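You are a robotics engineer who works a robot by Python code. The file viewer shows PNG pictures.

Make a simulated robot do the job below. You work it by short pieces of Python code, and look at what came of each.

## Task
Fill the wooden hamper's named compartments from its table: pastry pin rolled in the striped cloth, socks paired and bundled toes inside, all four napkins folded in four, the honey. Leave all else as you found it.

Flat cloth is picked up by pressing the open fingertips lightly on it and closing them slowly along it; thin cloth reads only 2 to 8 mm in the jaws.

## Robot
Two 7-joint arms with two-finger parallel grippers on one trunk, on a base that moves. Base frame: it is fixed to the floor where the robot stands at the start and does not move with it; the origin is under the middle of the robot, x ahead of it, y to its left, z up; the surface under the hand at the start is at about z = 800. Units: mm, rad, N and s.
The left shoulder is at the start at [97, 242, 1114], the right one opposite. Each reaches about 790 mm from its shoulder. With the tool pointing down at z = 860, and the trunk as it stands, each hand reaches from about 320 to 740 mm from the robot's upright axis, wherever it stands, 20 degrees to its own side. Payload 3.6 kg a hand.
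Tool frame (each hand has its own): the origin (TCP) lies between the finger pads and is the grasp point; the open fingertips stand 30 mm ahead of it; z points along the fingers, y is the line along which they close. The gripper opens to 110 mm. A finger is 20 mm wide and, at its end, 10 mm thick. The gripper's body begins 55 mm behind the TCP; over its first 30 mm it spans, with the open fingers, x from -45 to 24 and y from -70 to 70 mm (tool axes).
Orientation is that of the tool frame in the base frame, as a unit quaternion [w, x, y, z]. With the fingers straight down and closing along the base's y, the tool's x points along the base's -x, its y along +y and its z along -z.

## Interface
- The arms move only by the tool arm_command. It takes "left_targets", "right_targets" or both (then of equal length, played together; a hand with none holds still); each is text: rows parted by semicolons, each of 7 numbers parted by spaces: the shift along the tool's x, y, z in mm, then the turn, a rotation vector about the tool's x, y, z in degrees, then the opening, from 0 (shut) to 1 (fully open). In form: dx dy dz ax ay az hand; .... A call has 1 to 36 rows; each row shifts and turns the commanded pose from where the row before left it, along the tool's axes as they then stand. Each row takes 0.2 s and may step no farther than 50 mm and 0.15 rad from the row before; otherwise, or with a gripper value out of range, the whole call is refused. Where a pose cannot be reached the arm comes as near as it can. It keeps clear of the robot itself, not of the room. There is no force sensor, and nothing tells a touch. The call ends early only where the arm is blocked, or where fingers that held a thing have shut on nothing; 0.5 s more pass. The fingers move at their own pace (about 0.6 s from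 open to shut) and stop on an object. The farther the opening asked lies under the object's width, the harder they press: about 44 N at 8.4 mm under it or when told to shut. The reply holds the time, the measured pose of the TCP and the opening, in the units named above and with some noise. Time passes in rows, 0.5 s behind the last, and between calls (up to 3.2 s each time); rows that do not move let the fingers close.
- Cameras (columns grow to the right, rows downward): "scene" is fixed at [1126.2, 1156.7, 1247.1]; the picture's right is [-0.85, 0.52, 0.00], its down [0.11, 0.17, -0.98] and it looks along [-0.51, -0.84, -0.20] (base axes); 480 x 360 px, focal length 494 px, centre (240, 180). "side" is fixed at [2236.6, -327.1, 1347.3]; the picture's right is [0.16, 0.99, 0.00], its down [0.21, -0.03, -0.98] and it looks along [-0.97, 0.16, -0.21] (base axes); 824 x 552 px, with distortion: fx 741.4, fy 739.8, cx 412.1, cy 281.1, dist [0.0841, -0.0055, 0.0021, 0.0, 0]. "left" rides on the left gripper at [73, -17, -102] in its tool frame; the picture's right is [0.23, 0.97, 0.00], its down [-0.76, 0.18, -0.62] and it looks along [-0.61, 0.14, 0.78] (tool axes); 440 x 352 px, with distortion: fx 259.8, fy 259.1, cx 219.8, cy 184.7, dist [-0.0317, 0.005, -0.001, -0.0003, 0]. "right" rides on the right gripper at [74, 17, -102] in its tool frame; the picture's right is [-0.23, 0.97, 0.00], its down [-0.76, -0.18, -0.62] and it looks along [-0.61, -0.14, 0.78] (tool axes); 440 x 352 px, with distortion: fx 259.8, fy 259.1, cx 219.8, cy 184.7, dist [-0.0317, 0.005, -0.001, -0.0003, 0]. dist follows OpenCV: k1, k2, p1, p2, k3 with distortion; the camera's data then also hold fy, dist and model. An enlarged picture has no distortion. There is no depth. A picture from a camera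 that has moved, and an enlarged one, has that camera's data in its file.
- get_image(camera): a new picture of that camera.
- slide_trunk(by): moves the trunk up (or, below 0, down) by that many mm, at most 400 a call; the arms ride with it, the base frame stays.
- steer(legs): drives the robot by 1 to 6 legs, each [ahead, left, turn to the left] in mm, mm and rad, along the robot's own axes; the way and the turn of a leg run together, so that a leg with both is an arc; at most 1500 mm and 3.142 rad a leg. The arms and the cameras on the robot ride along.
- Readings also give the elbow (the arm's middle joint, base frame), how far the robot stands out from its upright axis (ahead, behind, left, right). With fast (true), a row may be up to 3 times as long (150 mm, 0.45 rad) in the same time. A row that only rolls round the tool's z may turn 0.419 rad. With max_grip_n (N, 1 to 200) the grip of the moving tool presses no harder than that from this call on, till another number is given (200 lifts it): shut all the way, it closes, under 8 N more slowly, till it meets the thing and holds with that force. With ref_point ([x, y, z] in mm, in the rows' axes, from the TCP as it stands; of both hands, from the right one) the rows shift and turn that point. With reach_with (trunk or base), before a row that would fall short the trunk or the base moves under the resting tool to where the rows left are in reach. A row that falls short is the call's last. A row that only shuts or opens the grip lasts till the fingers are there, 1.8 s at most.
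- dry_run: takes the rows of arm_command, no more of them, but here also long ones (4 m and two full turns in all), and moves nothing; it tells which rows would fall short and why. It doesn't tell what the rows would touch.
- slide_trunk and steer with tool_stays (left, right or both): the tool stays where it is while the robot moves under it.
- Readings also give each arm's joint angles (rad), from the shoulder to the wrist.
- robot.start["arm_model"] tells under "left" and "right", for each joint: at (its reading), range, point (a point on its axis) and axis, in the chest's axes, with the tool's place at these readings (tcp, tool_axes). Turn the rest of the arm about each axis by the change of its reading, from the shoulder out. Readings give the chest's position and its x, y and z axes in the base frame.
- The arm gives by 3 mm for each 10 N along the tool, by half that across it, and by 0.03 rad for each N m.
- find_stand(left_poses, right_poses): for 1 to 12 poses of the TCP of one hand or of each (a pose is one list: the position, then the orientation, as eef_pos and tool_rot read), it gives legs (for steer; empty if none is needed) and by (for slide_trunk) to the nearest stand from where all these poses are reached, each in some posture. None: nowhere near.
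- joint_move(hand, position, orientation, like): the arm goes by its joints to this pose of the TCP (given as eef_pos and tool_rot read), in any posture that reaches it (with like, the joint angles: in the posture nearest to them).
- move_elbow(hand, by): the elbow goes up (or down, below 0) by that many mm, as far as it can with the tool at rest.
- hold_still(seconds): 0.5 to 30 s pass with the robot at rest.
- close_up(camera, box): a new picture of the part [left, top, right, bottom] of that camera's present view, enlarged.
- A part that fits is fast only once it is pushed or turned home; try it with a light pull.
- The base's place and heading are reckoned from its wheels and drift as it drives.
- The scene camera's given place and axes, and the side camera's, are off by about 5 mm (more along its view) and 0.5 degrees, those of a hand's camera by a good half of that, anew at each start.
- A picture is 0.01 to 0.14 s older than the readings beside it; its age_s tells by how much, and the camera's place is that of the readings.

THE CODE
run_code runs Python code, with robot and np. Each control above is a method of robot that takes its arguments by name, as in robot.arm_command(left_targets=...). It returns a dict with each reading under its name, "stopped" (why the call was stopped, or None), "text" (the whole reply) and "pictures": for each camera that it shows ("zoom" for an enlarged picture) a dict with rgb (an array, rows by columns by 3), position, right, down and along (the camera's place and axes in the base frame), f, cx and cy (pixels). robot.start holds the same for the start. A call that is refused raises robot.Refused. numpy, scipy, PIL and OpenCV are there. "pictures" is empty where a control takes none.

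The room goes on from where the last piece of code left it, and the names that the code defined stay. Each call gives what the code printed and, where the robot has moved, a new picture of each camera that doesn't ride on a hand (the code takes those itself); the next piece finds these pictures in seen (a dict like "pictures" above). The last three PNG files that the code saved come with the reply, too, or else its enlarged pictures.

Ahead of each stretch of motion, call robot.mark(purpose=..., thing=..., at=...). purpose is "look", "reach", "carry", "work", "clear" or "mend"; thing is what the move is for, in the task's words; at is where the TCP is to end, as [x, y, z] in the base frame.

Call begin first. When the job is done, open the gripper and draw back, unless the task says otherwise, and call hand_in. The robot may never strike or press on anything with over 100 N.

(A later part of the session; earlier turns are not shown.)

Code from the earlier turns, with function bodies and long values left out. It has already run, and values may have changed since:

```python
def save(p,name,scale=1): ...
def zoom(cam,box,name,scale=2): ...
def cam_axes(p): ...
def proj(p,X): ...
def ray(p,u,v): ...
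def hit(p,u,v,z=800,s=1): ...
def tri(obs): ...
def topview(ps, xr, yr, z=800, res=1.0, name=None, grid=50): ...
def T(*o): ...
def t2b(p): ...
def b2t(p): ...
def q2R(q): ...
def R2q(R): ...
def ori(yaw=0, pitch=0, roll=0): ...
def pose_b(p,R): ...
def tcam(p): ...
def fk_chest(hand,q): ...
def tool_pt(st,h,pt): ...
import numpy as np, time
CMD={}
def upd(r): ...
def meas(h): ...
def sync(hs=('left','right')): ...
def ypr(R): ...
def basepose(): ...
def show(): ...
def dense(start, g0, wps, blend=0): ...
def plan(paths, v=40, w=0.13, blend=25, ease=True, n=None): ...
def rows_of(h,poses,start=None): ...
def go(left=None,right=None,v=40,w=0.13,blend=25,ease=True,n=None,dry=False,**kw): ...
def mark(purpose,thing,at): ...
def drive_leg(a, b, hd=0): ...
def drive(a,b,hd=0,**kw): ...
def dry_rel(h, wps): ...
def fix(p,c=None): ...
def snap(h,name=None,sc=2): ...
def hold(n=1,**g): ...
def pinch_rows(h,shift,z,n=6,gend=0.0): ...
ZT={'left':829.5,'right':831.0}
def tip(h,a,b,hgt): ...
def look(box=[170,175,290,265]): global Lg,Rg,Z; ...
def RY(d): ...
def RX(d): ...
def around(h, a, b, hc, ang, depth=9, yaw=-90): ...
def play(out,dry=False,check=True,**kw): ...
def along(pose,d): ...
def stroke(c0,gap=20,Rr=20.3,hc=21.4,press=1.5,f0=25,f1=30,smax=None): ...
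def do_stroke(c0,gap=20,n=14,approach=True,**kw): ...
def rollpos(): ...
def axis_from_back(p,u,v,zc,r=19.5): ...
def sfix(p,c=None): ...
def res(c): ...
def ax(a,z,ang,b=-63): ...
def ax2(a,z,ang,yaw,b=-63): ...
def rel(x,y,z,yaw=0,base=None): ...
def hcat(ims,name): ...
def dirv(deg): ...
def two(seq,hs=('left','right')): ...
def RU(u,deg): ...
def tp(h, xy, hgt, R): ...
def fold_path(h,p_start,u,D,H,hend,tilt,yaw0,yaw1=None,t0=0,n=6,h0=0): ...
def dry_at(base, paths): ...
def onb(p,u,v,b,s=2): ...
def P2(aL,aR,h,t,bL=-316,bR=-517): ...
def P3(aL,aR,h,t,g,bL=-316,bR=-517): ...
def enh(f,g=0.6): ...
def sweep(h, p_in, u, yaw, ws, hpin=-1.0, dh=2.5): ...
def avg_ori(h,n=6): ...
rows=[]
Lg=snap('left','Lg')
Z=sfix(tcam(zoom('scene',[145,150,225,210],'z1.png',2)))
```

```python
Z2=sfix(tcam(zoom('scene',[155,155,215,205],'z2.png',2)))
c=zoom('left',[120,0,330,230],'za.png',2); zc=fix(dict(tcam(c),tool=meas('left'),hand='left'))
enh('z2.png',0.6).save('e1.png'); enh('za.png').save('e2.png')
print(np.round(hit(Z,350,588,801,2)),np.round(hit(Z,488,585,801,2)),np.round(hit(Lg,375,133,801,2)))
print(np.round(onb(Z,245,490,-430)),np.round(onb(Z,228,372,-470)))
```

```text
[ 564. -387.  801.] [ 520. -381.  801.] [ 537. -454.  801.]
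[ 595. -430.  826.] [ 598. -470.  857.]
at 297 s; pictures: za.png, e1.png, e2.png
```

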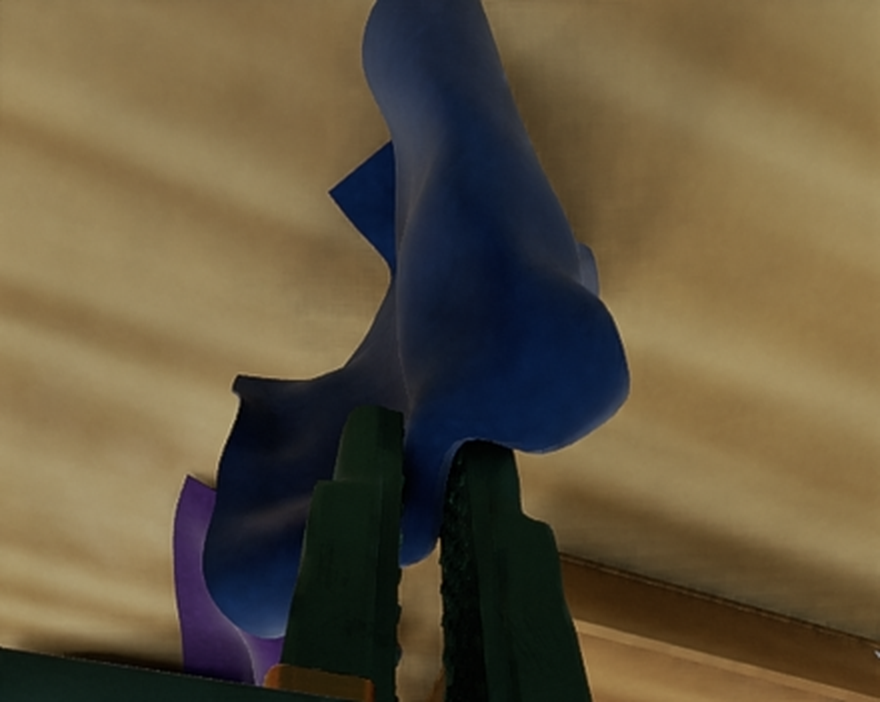

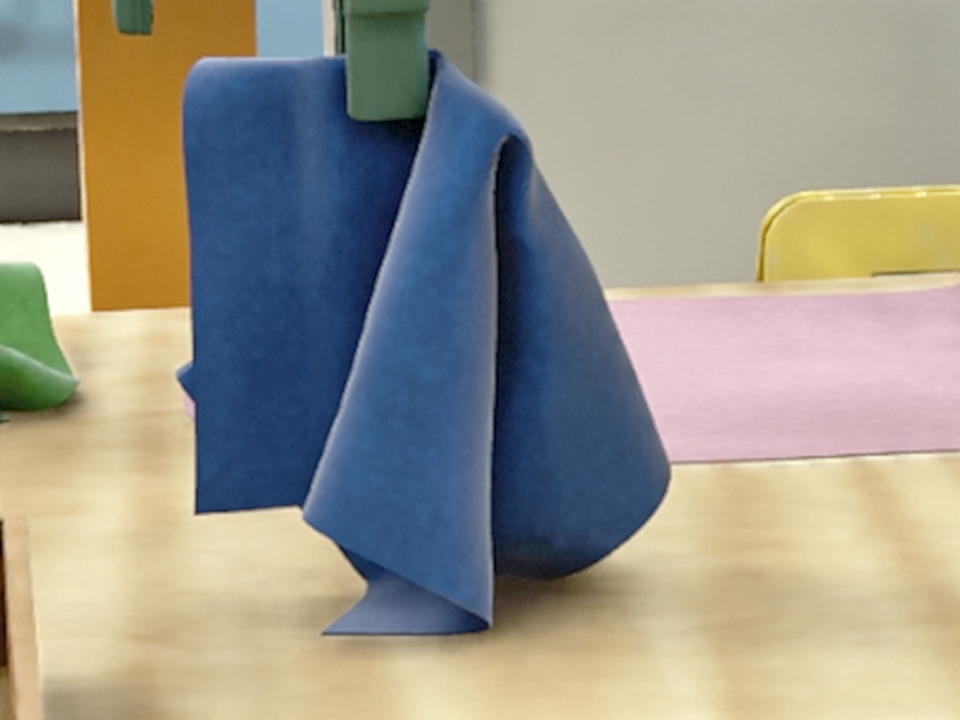

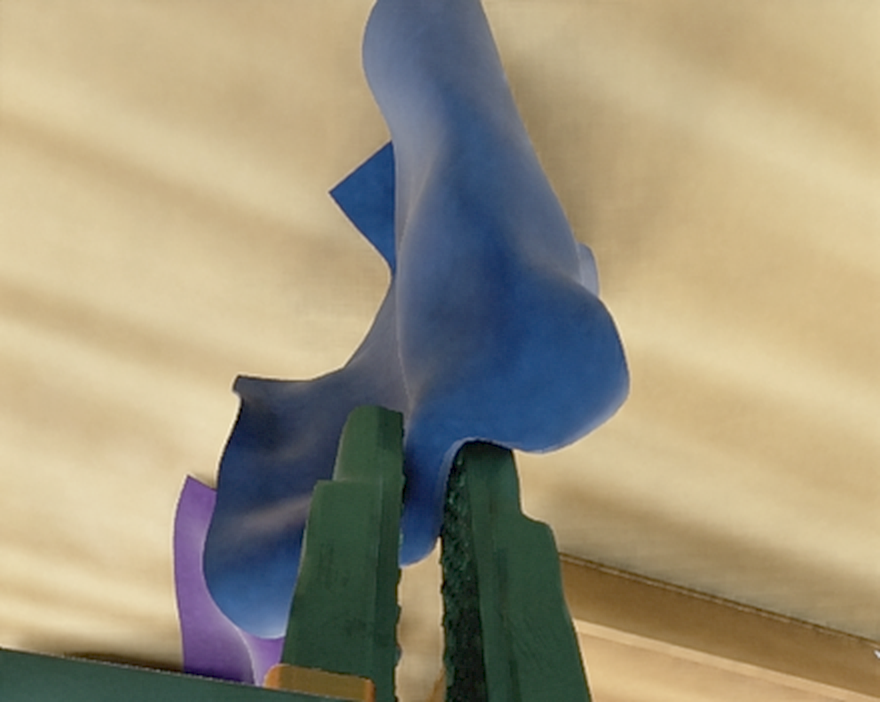

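```python
mark('mend','blue napkin',[395,-420,850])
go(left=[(tip('left',450,-420,118),ori(0),0),(tip('left',405,-420,60),ori(0),0),(tip('left',392,-420,22),ori(0),0)],v=32,blend=15)
go(left=[(tip('left',391,-420,26),ori(0),0.3),(tip('left',395,-415,70),ori(-8),0.36),(tip('left',500,-340,95),ori(-90),0.36)],
   right=[([560,-690,950],ori(90),0.5),([555,-650,945],ori(90),0.45),(tip('right',520,-530,95),ori(90),0.36)],v=40,blend=15)
show()
Lg=snap('left','Lg'); Rg=snap('right','Rg')
Z=sfix(tcam(zoom('scene',[150,165,250,225],'z1.png',2)))
a=topview([Lg],(300,650),(-600,-260),803,0.5); b=topview([Rg],(300,650),(-600,-260),803,0.5)
hcat([a,b],'tv.png'); enh('tv.png').save('tv2.png')
hcat([enh('Lg.png'),enh('Rg.png')],'h.png'); enh('z1.png',0.8).save('e1.png')
```

```text
left [ 499.9 -339.7  924.1] [-90.   -0.1   0.2] w 39.2 err [-0.1  0.3 -0.4] 0.3 q [ 1.59  0.46 -1.34  1.91  2.22 -2.2   0.61] elb [ 423.  -65. 1063.]
right [ 520.1 -529.8  925. ] [89.8 -0.1 -0.1] w 39.2 err [ 0.1  0.2 -1. ] 0.2 q [ 1.66  0.55 -1.41  1.88 -2.35  2.09  2.2 ] elb [ 424. -801. 1083.]
t 302.0 base [ 4.34320e+01 -4.27923e+02  1.10000e-02] chest [ 121. -424. 1117.] stopped None
at 302 s; pictures: scene, side, tv2.png, h.png, e1.png
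```

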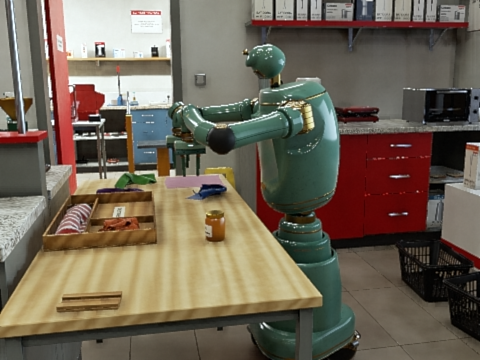

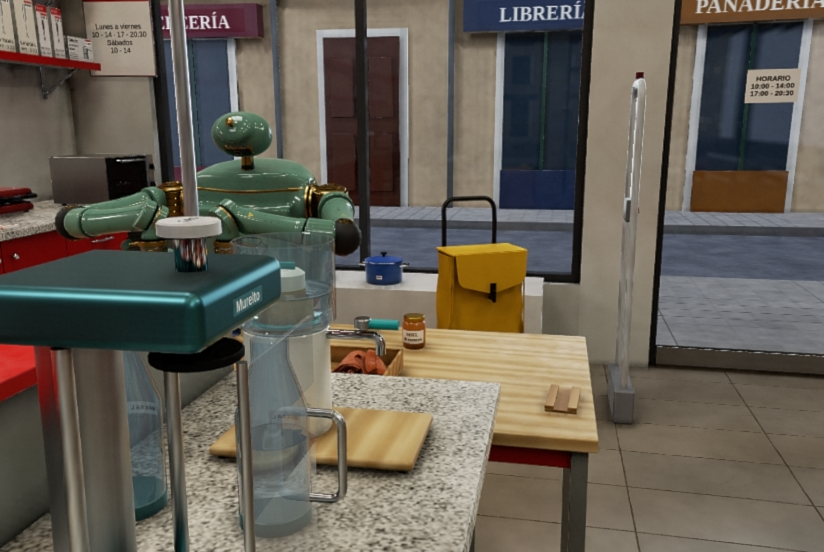

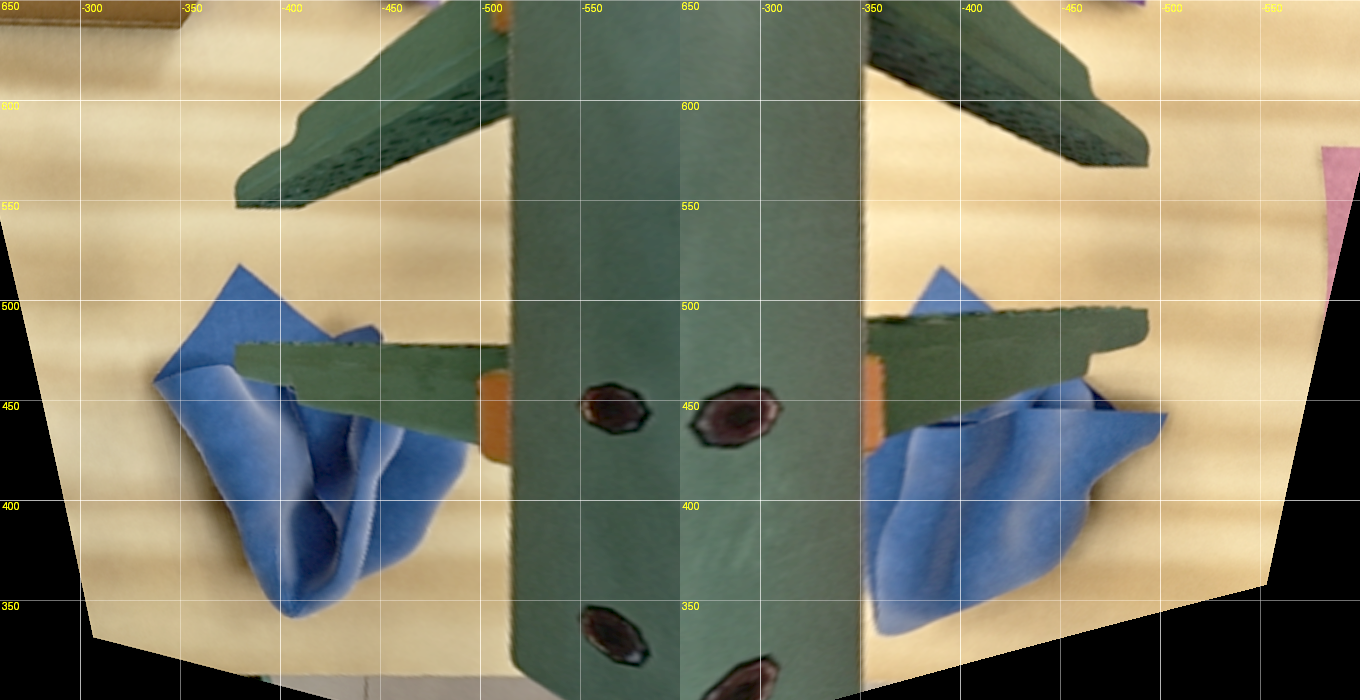

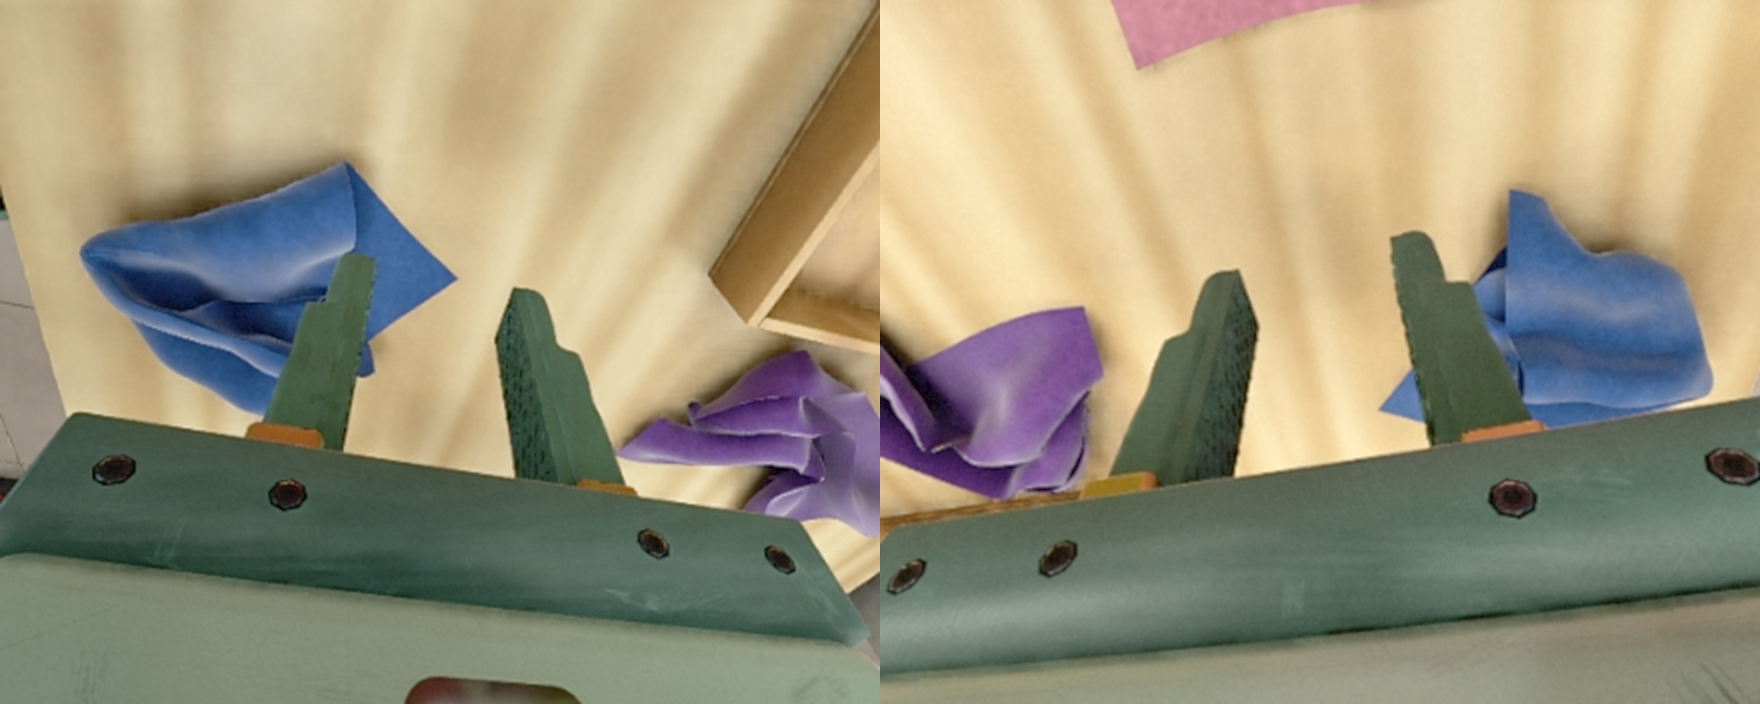

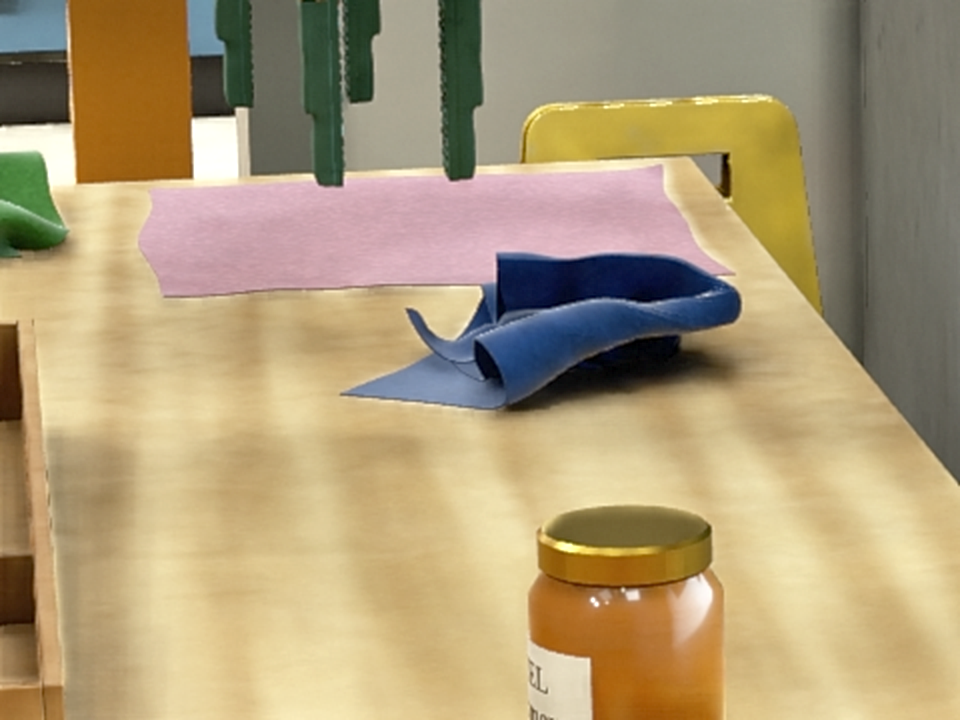

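```python
def hz(h,box,name):
    c=zoom(h,box,name,2); z=fix(dict(tcam(c),tool=meas(h),hand=h)); return z
za=hz('left',[100,70,250,190+0],'za.png'); zb=hz('right',[230,80,400,216],'zb.png')
Z2=sfix(tcam(zoom('scene',[183,183,215,207],'z2.png',2)))
hcat([enh('za.png'),enh('zb.png')],'h.png'); enh('z2.png',0.6).save('e1.png')
print(T((Z,408/2,310/2),(Lg,372/2,375/2)))
```

```text
(array([ 487.2, -430.7,  824.3]), [array([1.3, 0.2]), array([1. , 0.3])])
at 302 s; pictures: z2.png, h.png, e1.png
```

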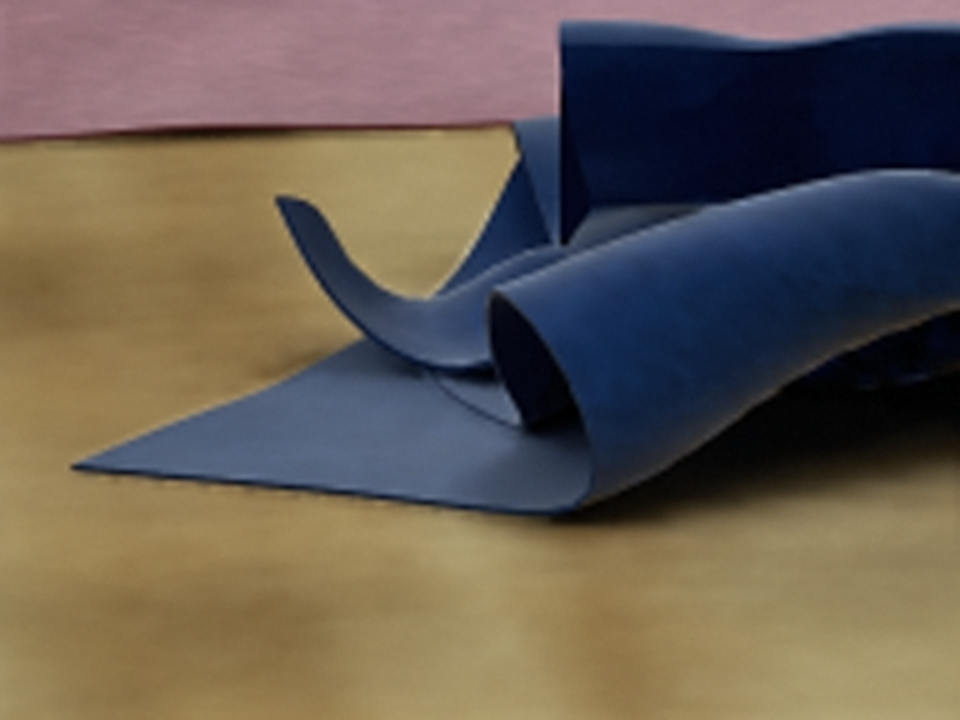

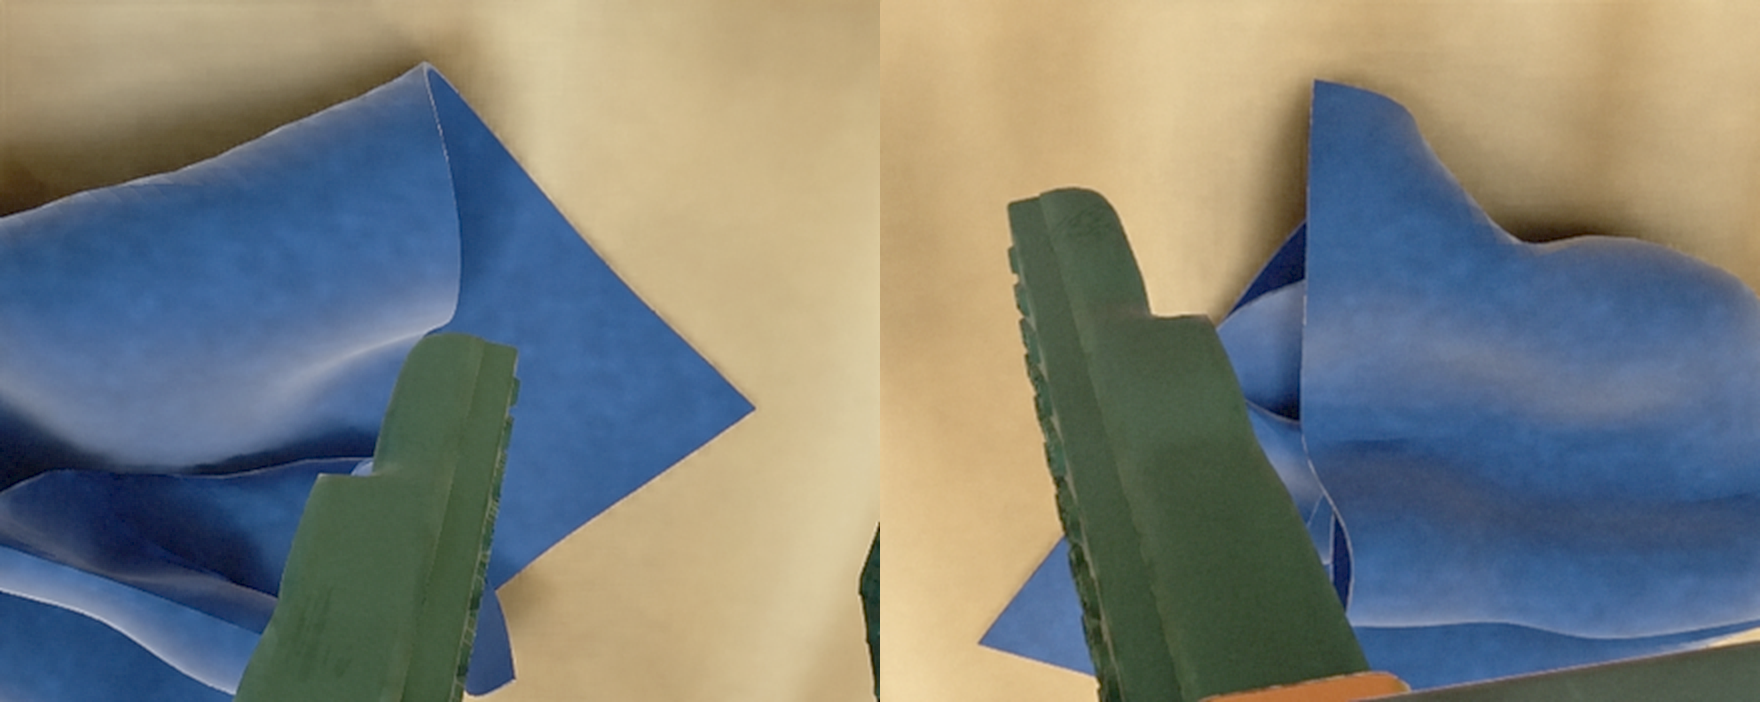

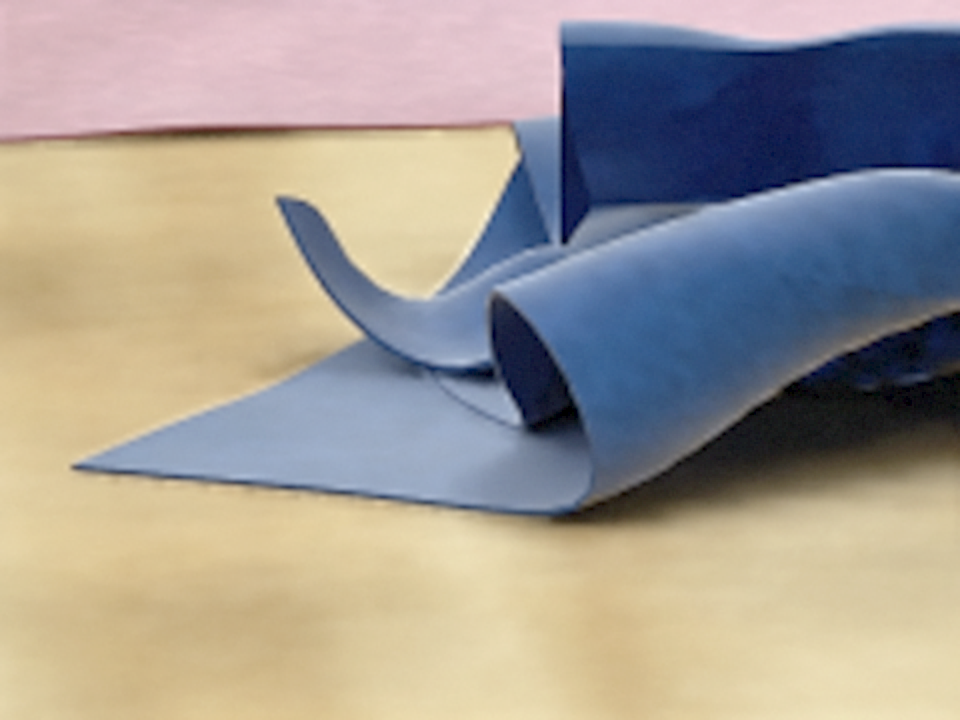

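```python
for z in (804,808): print(z,np.round(hit(Z2,430,368,z,2)),np.round(hit(Z2,420,300,z,2)),np.round(hit(Z2,490,368,z,2)))
print(np.round(hit(za,515,678,824,2),1),np.round(hit(za,470,693,824,2),1),np.round(hit(za,497,590,810,2),1),np.round(hit(za,755,408,801,2),1),np.round(hit(za,427,62,805,2),1))
print(np.round(onb(Z2,278,198,-431),1),np.round(onb(Z2,310,200,-433),1),np.round(onb(Z2,350,320,-422),1))
am=robot.start['arm_model']
for h in ('left','right'):
    j=am[h]['joints'] if 'joints' in am[h] else am[h]
    try: print(h,[np.round(x['range'],2).tolist() for x in j])
    except Exception as e: print(type(j), j.keys() if hasattr(j,'keys') else j)
print(go(left=[(tip('left',500,-360,60),ori(-150),0.4),(tip('left',500,-370,0),ori(-217),0.4),(tip('left',480,-330,120),ori(-150),0),(tip('left',460,-310,250),ori(-90),0)],dry=True))
```

```text
804 [ 471. -418.  804.] [ 468. -459.  804.] [ 463. -417.  804.]
808 [ 473. -401.  808.] [ 470. -442.  808.] [ 465. -399.  808.]
[ 487.4 -428.5  824. ] [ 480.3 -433.6  824. ] [ 481.7 -420.9  810. ] [ 518.9 -380.4  801. ] [ 458.9 -335.   805. ]
[ 489.1 -431.   825.2] [ 484.7 -433.   824.3] [ 480.9 -422.   810.2]
<class 'dict'> dict_keys(['at', 'range', 'point', 'axis', 'slides', 'tcp', 'tool_axes'])
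<class 'dict'> dict_keys(['at', 'range', 'point', 'axis', 'slides', 'tcp', 'tool_axes'])
36 rows: every row is in reach
True
at 302 s; pictures: scene, side
```

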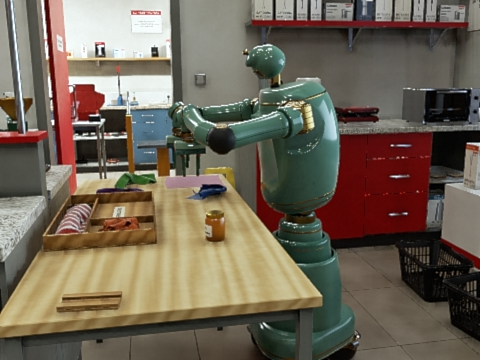

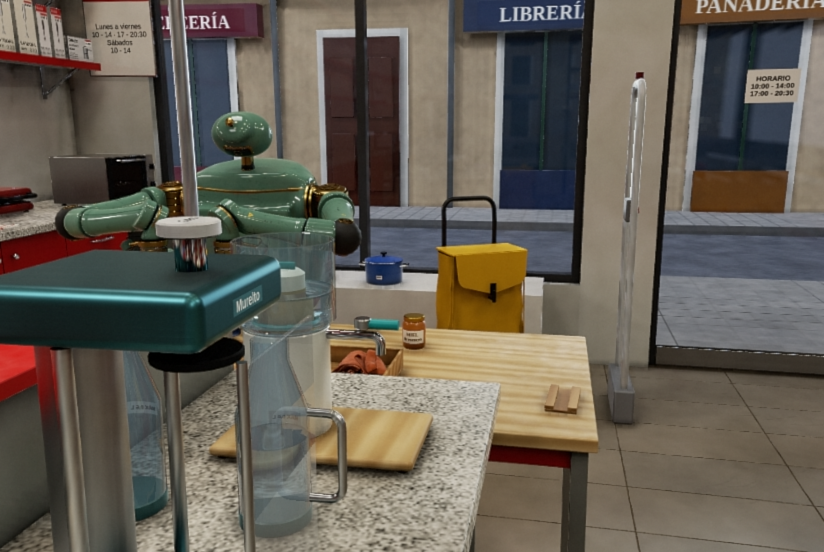

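```python
print(np.round(am['left']['range'],2).tolist(),np.round(am['right']['range'],2).tolist())
mark('mend','blue napkin',[481,-432,880])
go(left=[([490,-235,925],ori(-150),0.42)],right=[(tip('right',481,-433,50),ori(62),0.3)],v=30)
show()
Rg=snap('right','Rg')
zb=hz('right',[150,70,300,190],'zb.png')
t=topview([Rg],(400,560),(-520,-360),820,0.2,grid=10); t.save('t.png')
hcat([enh('zb.png'),enh('t.png')],'h.png')
Z2=sfix(tcam(zoom('scene',[180,175,220,205],'z2.png',2)))
```

```text
[[-1.15, 2.97], [-0.4, 2.57], [-2.57, 2.57], [0.03, 2.51], [-2.86, 2.86], [-2.86, 2.86], [-3.0, 3.0]] [[-1.15, 2.97], [-0.4, 2.57], [-2.57, 2.57], [0.03, 2.51], [-2.86, 2.86], [-2.86, 2.86], [-3.0, 3.0]]
left [ 490.4 -234.6  924.5] [-149.8    0.2    0.2] w 45.1 err [ 0.4  0.4 -0.5] 0.4 q [ 1.39  0.75 -1.08  2.07  2.33 -2.41 -0.48] elb [ 367.   13. 1029.]
right [ 481.2 -432.6  879.8] [61.9 -0.3 -0. ] w 33.2 err [ 0.2  0.4 -1.2] 0.3 q [ 1.5   0.26 -1.4   1.83 -2.56  2.15  2.84] elb [ 441. -716. 1032.]
t 304.5 base [ 4.34320e+01 -4.27923e+02  1.10000e-02] chest [ 121. -424. 1117.] stopped None
at 304 s; pictures: scene, side, t.png, h.png, z2.png
```

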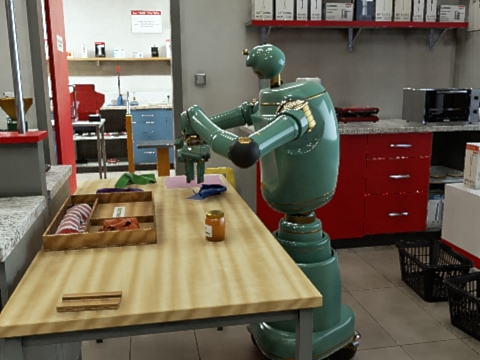

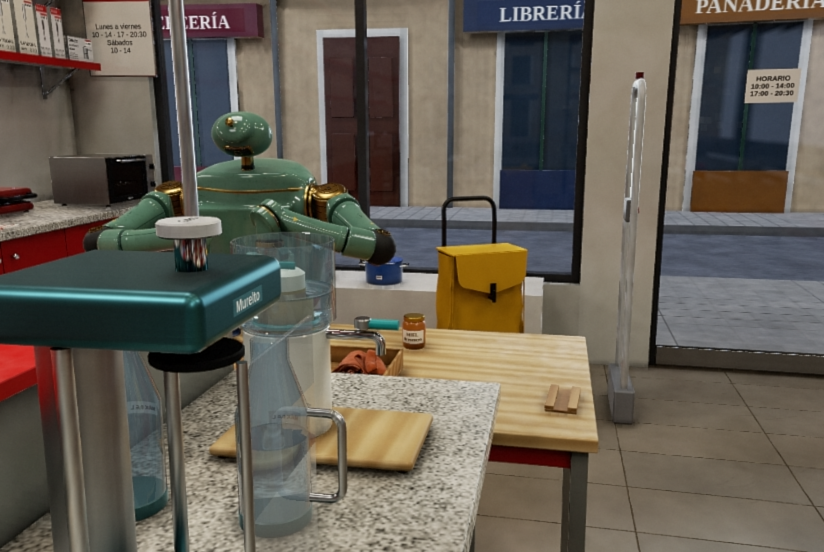

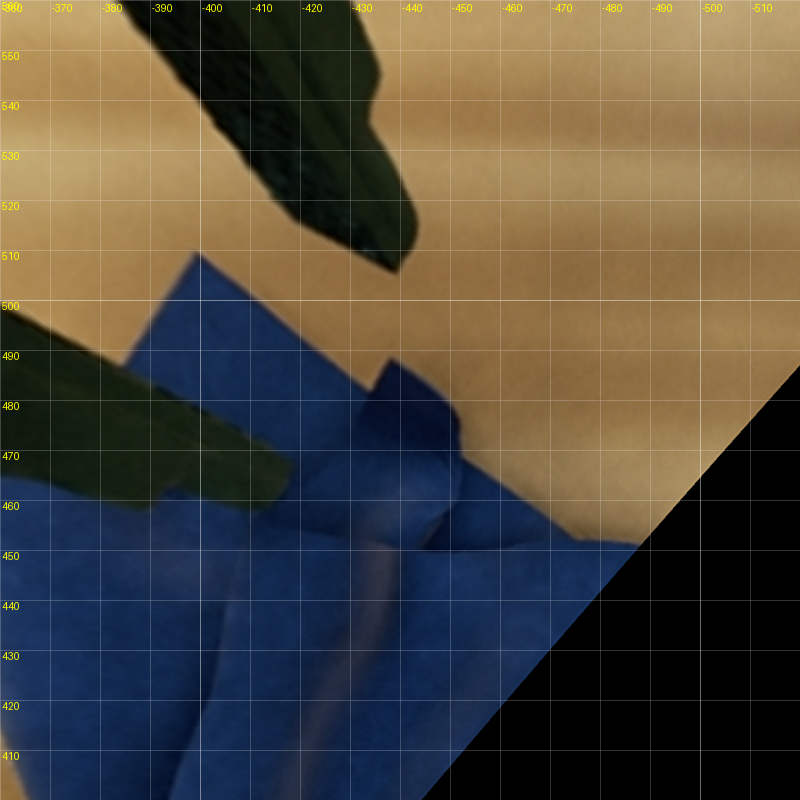

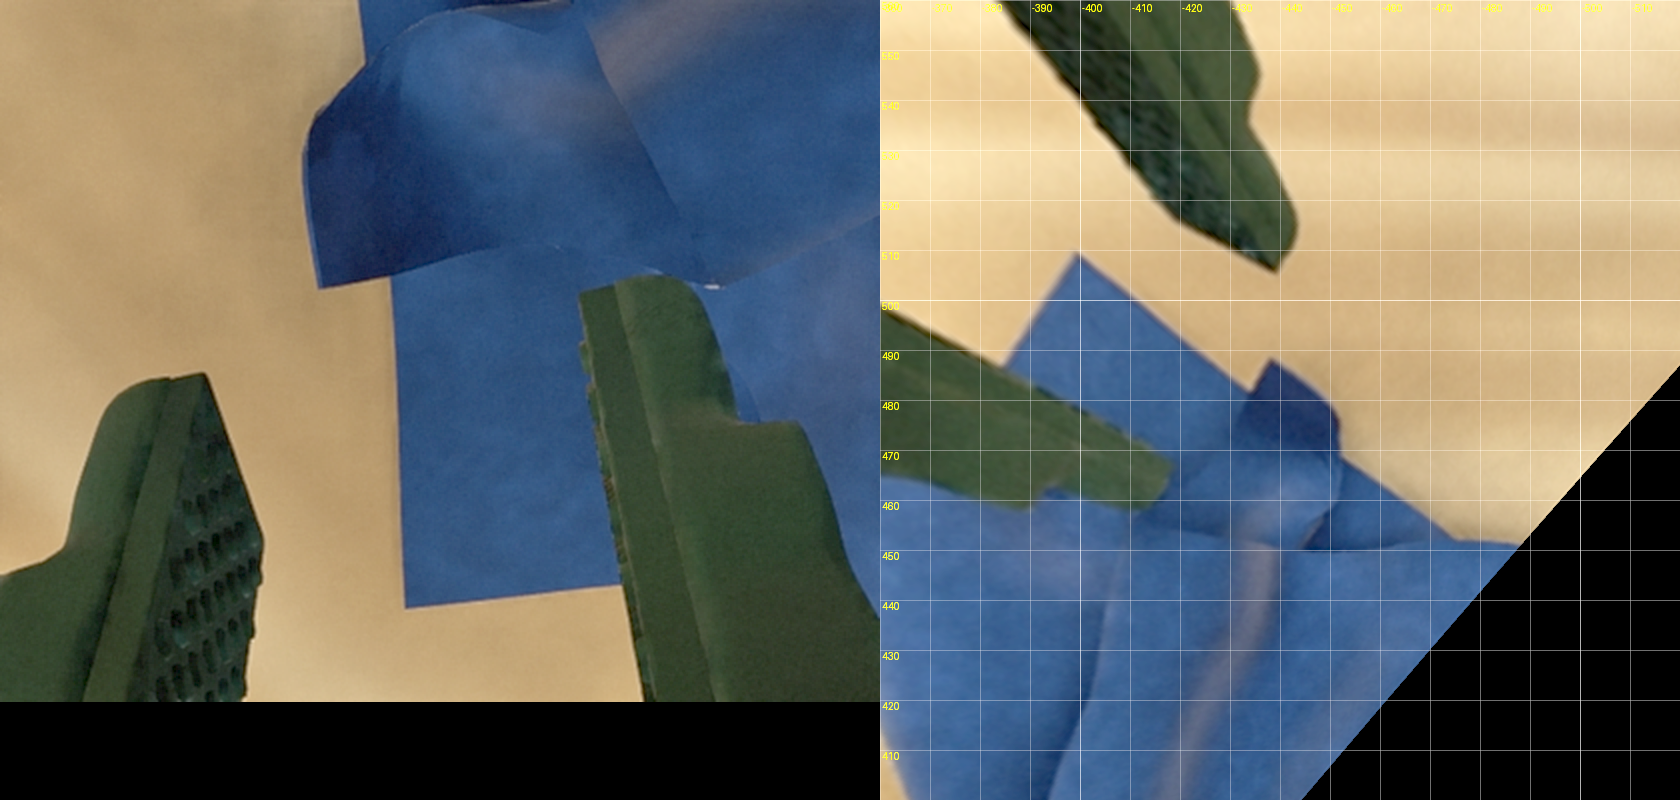

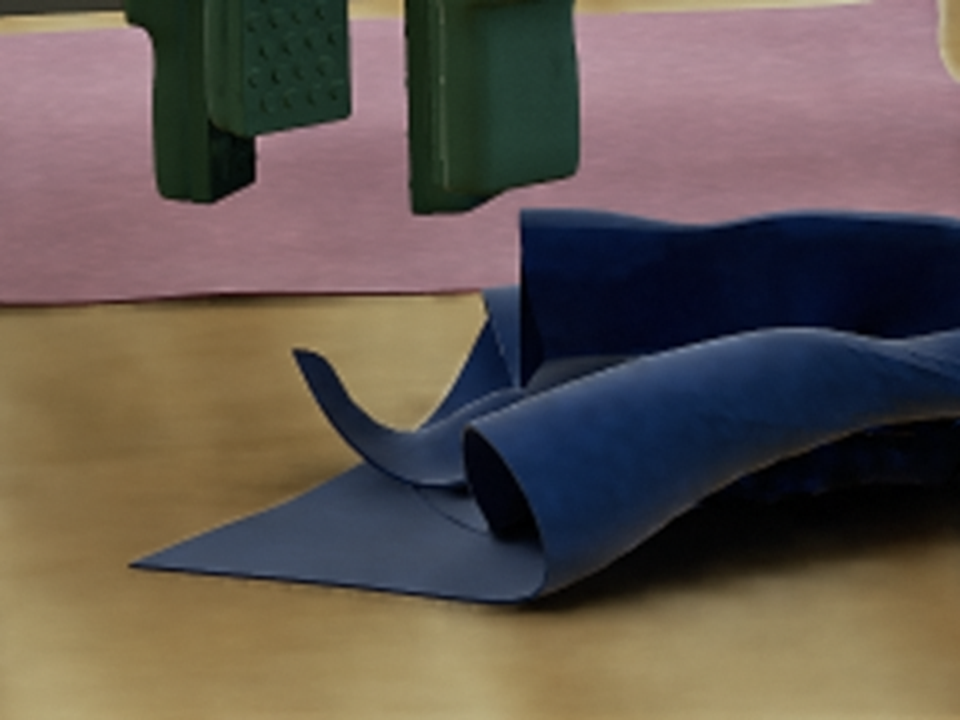

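```python
mark('mend','blue napkin',[481,-433,838])
go(left=[([486,-300,915],ori(-135),0.36),(tip('left',481,-434,50),ori(-120),0.3)],right=[([490,-530,905],ori(90),0.36),([520,-610,915],ori(125),0.42)],v=40)
show()
Lg=snap('left','Lg')
t=topview([Lg],(400,560),(-520,-360),820,0.2,grid=10); t.save('t.png')
hcat([enh('Lg.png'),enh('t.png')],'h.png')
```

```text
left [ 482.2 -434.1  879.4] [-1.2e+02 -2.0e-01  1.0e-01] w 34.3 err [ 1.2 -0.1 -0.1] 0.2 q [ 1.46  0.17 -1.35  1.76  2.07 -2.23  0.21] elb [ 435. -153. 1018.]
right [ 520.3 -610.3  914.2] [ 1.251e+02  1.000e-01 -1.000e-01] w 46.2 err [ 0.3 -0.3 -0.8] 0.1 q [ 1.72  0.8  -1.52  1.97 -2.24  1.94  1.51] elb [ 384. -866. 1099.]
t 306.9 base [ 4.34320e+01 -4.27923e+02  1.10000e-02] chest [ 122. -424. 1116.] stopped None
at 307 s; pictures: scene, side, Lg.png, t.png, h.png
```

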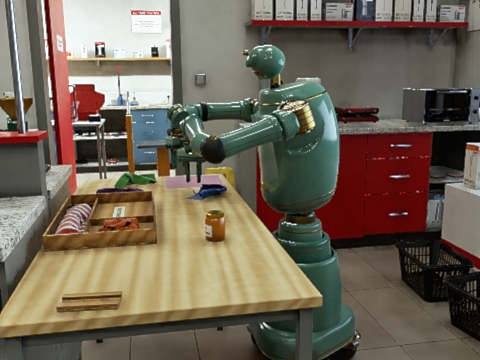

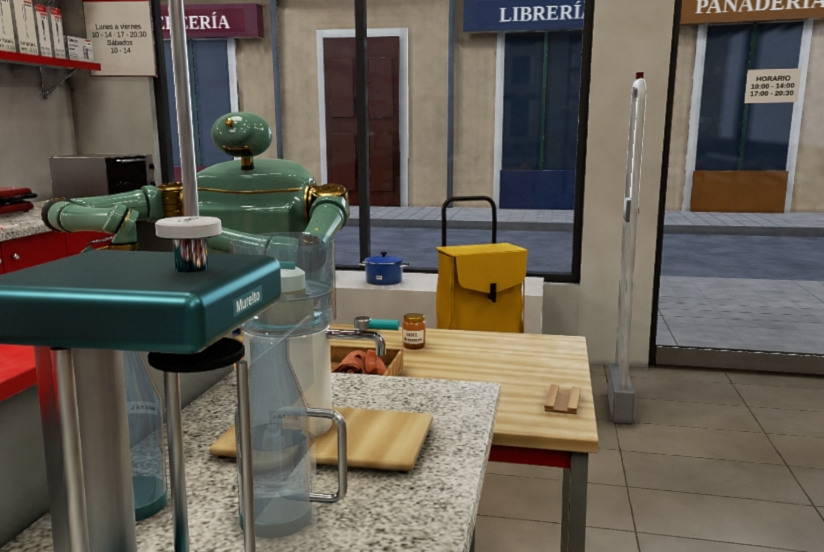

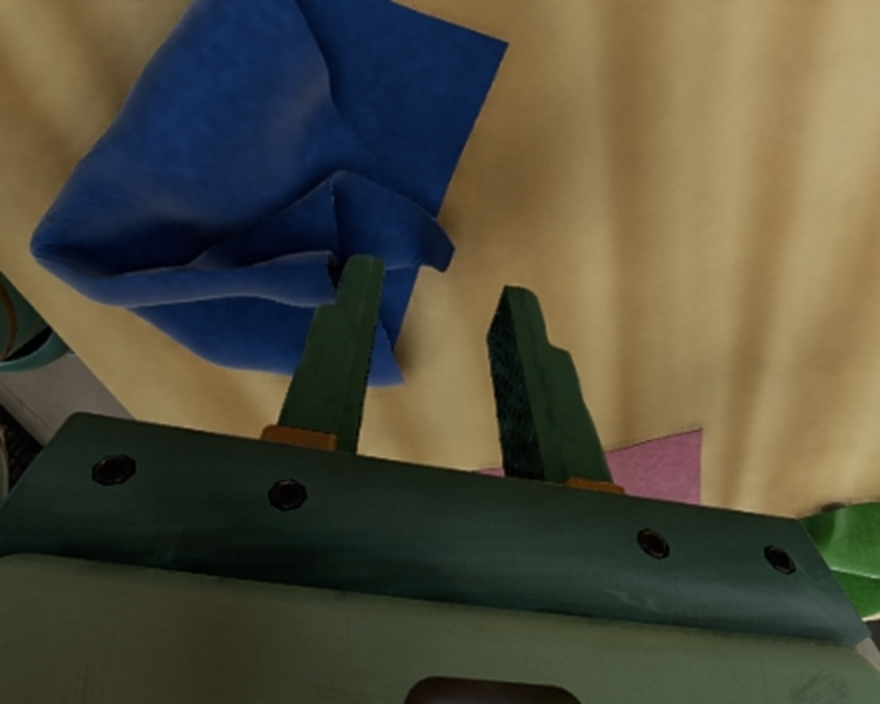

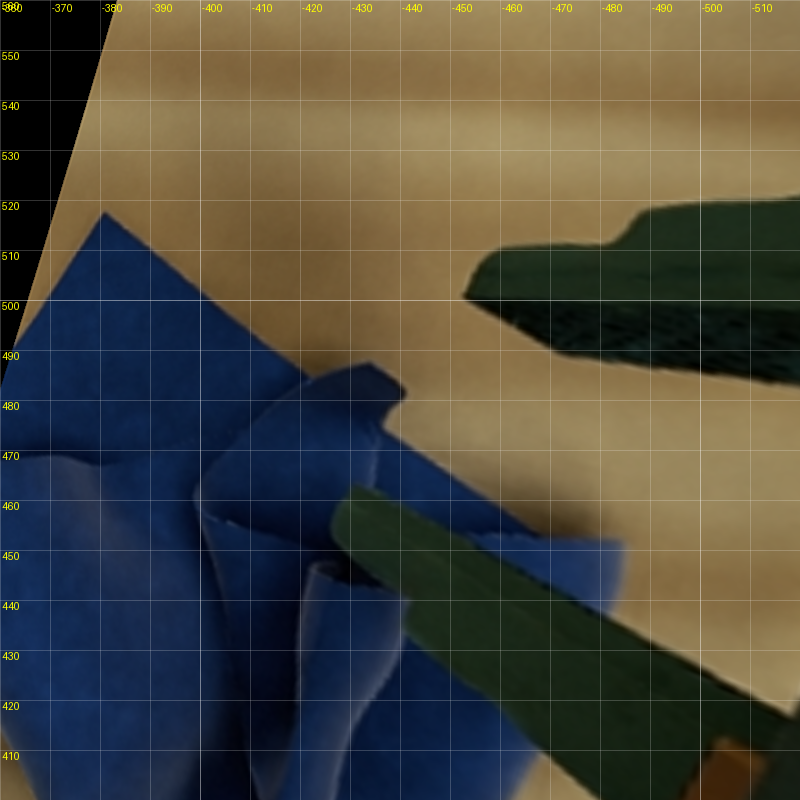

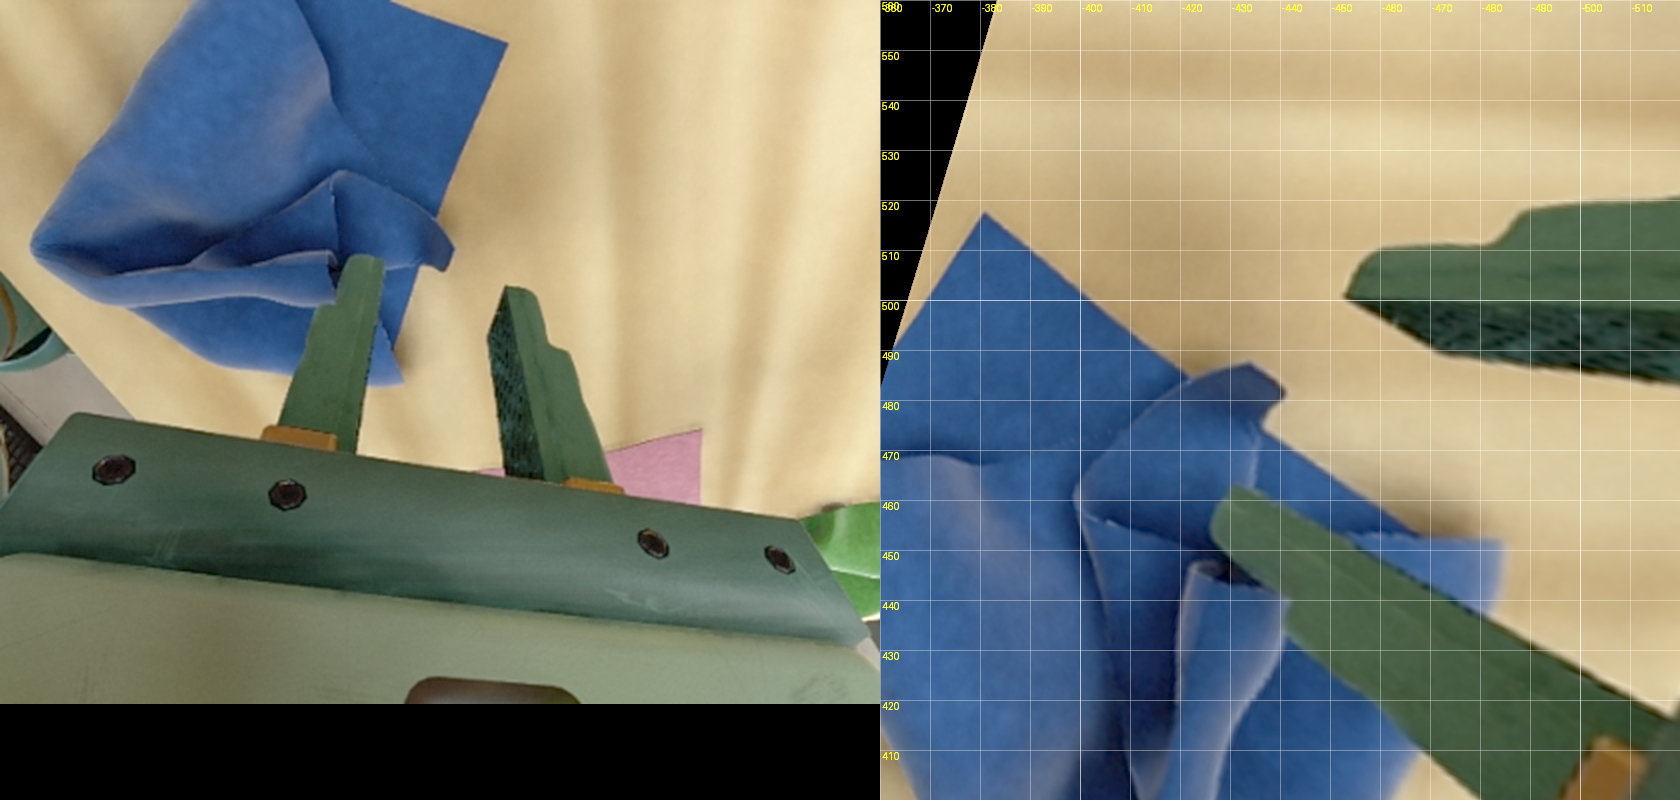

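```python
mark('mend','blue napkin',[481,-434,835])
go(left=[(tip('left',481,-434,5),None,None)],v=22)
play({'left':pinch_rows('left',(0,0),ZT['left']+4.5,n=3)})
show()
go(left=[(tip('left',483,-425,35),ori(-116),0)],v=18)
show()
Lg=snap('left','Lg'); Rg=snap('right','Rg')
hcat([enh('Lg.png'),enh('Rg.png')],'h.png')
Z2=sfix(tcam(zoom('scene',[175,170,235,215],'z2.png',2)))
```

```text
left [ 481.4 -434.   834.3] [-120.1   -0.3   -0. ] w 1.9 err [0.4 0.  0.3] 0.3 q [ 1.35  0.17 -1.36  1.72  1.92 -2.19  0.13] elb [ 422. -154.  984.]
right [ 520.1 -610.2  914.3] [125.   -0.   -0.2] w 46.2 err [ 0.1 -0.2 -0.7] 0.2 q [ 1.72  0.8  -1.52  1.97 -2.24  1.94  1.51] elb [ 384. -866. 1099.]
t 318.9 base [ 4.34320e+01 -4.27923e+02  1.10000e-02] chest [ 122. -424. 1117.] stopped None
left [ 484.  -424.6  864.5] [-1.162e+02 -1.000e-01  0.000e+00] w 1.9 err [ 1.   0.4 -0. ] 0.2 q [ 1.42  0.2  -1.35  1.77  2.02 -2.22  0.24] elb [ 429. -145. 1007.]
right [ 520.2 -610.2  914.2] [125.   -0.   -0.2] w 46.2 err [ 0.2 -0.2 -0.8] 0.2 q [ 1.72  0.8  -1.52  1.97 -2.24  1.94  1.51] elb [ 384. -866. 1099.]
t 320.0 base [ 4.34320e+01 -4.27923e+02  1.10000e-02] chest [ 121. -424. 1117.] stopped None
at 320 s; pictures: scene, side, Rg.png, h.png, z2.png
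```

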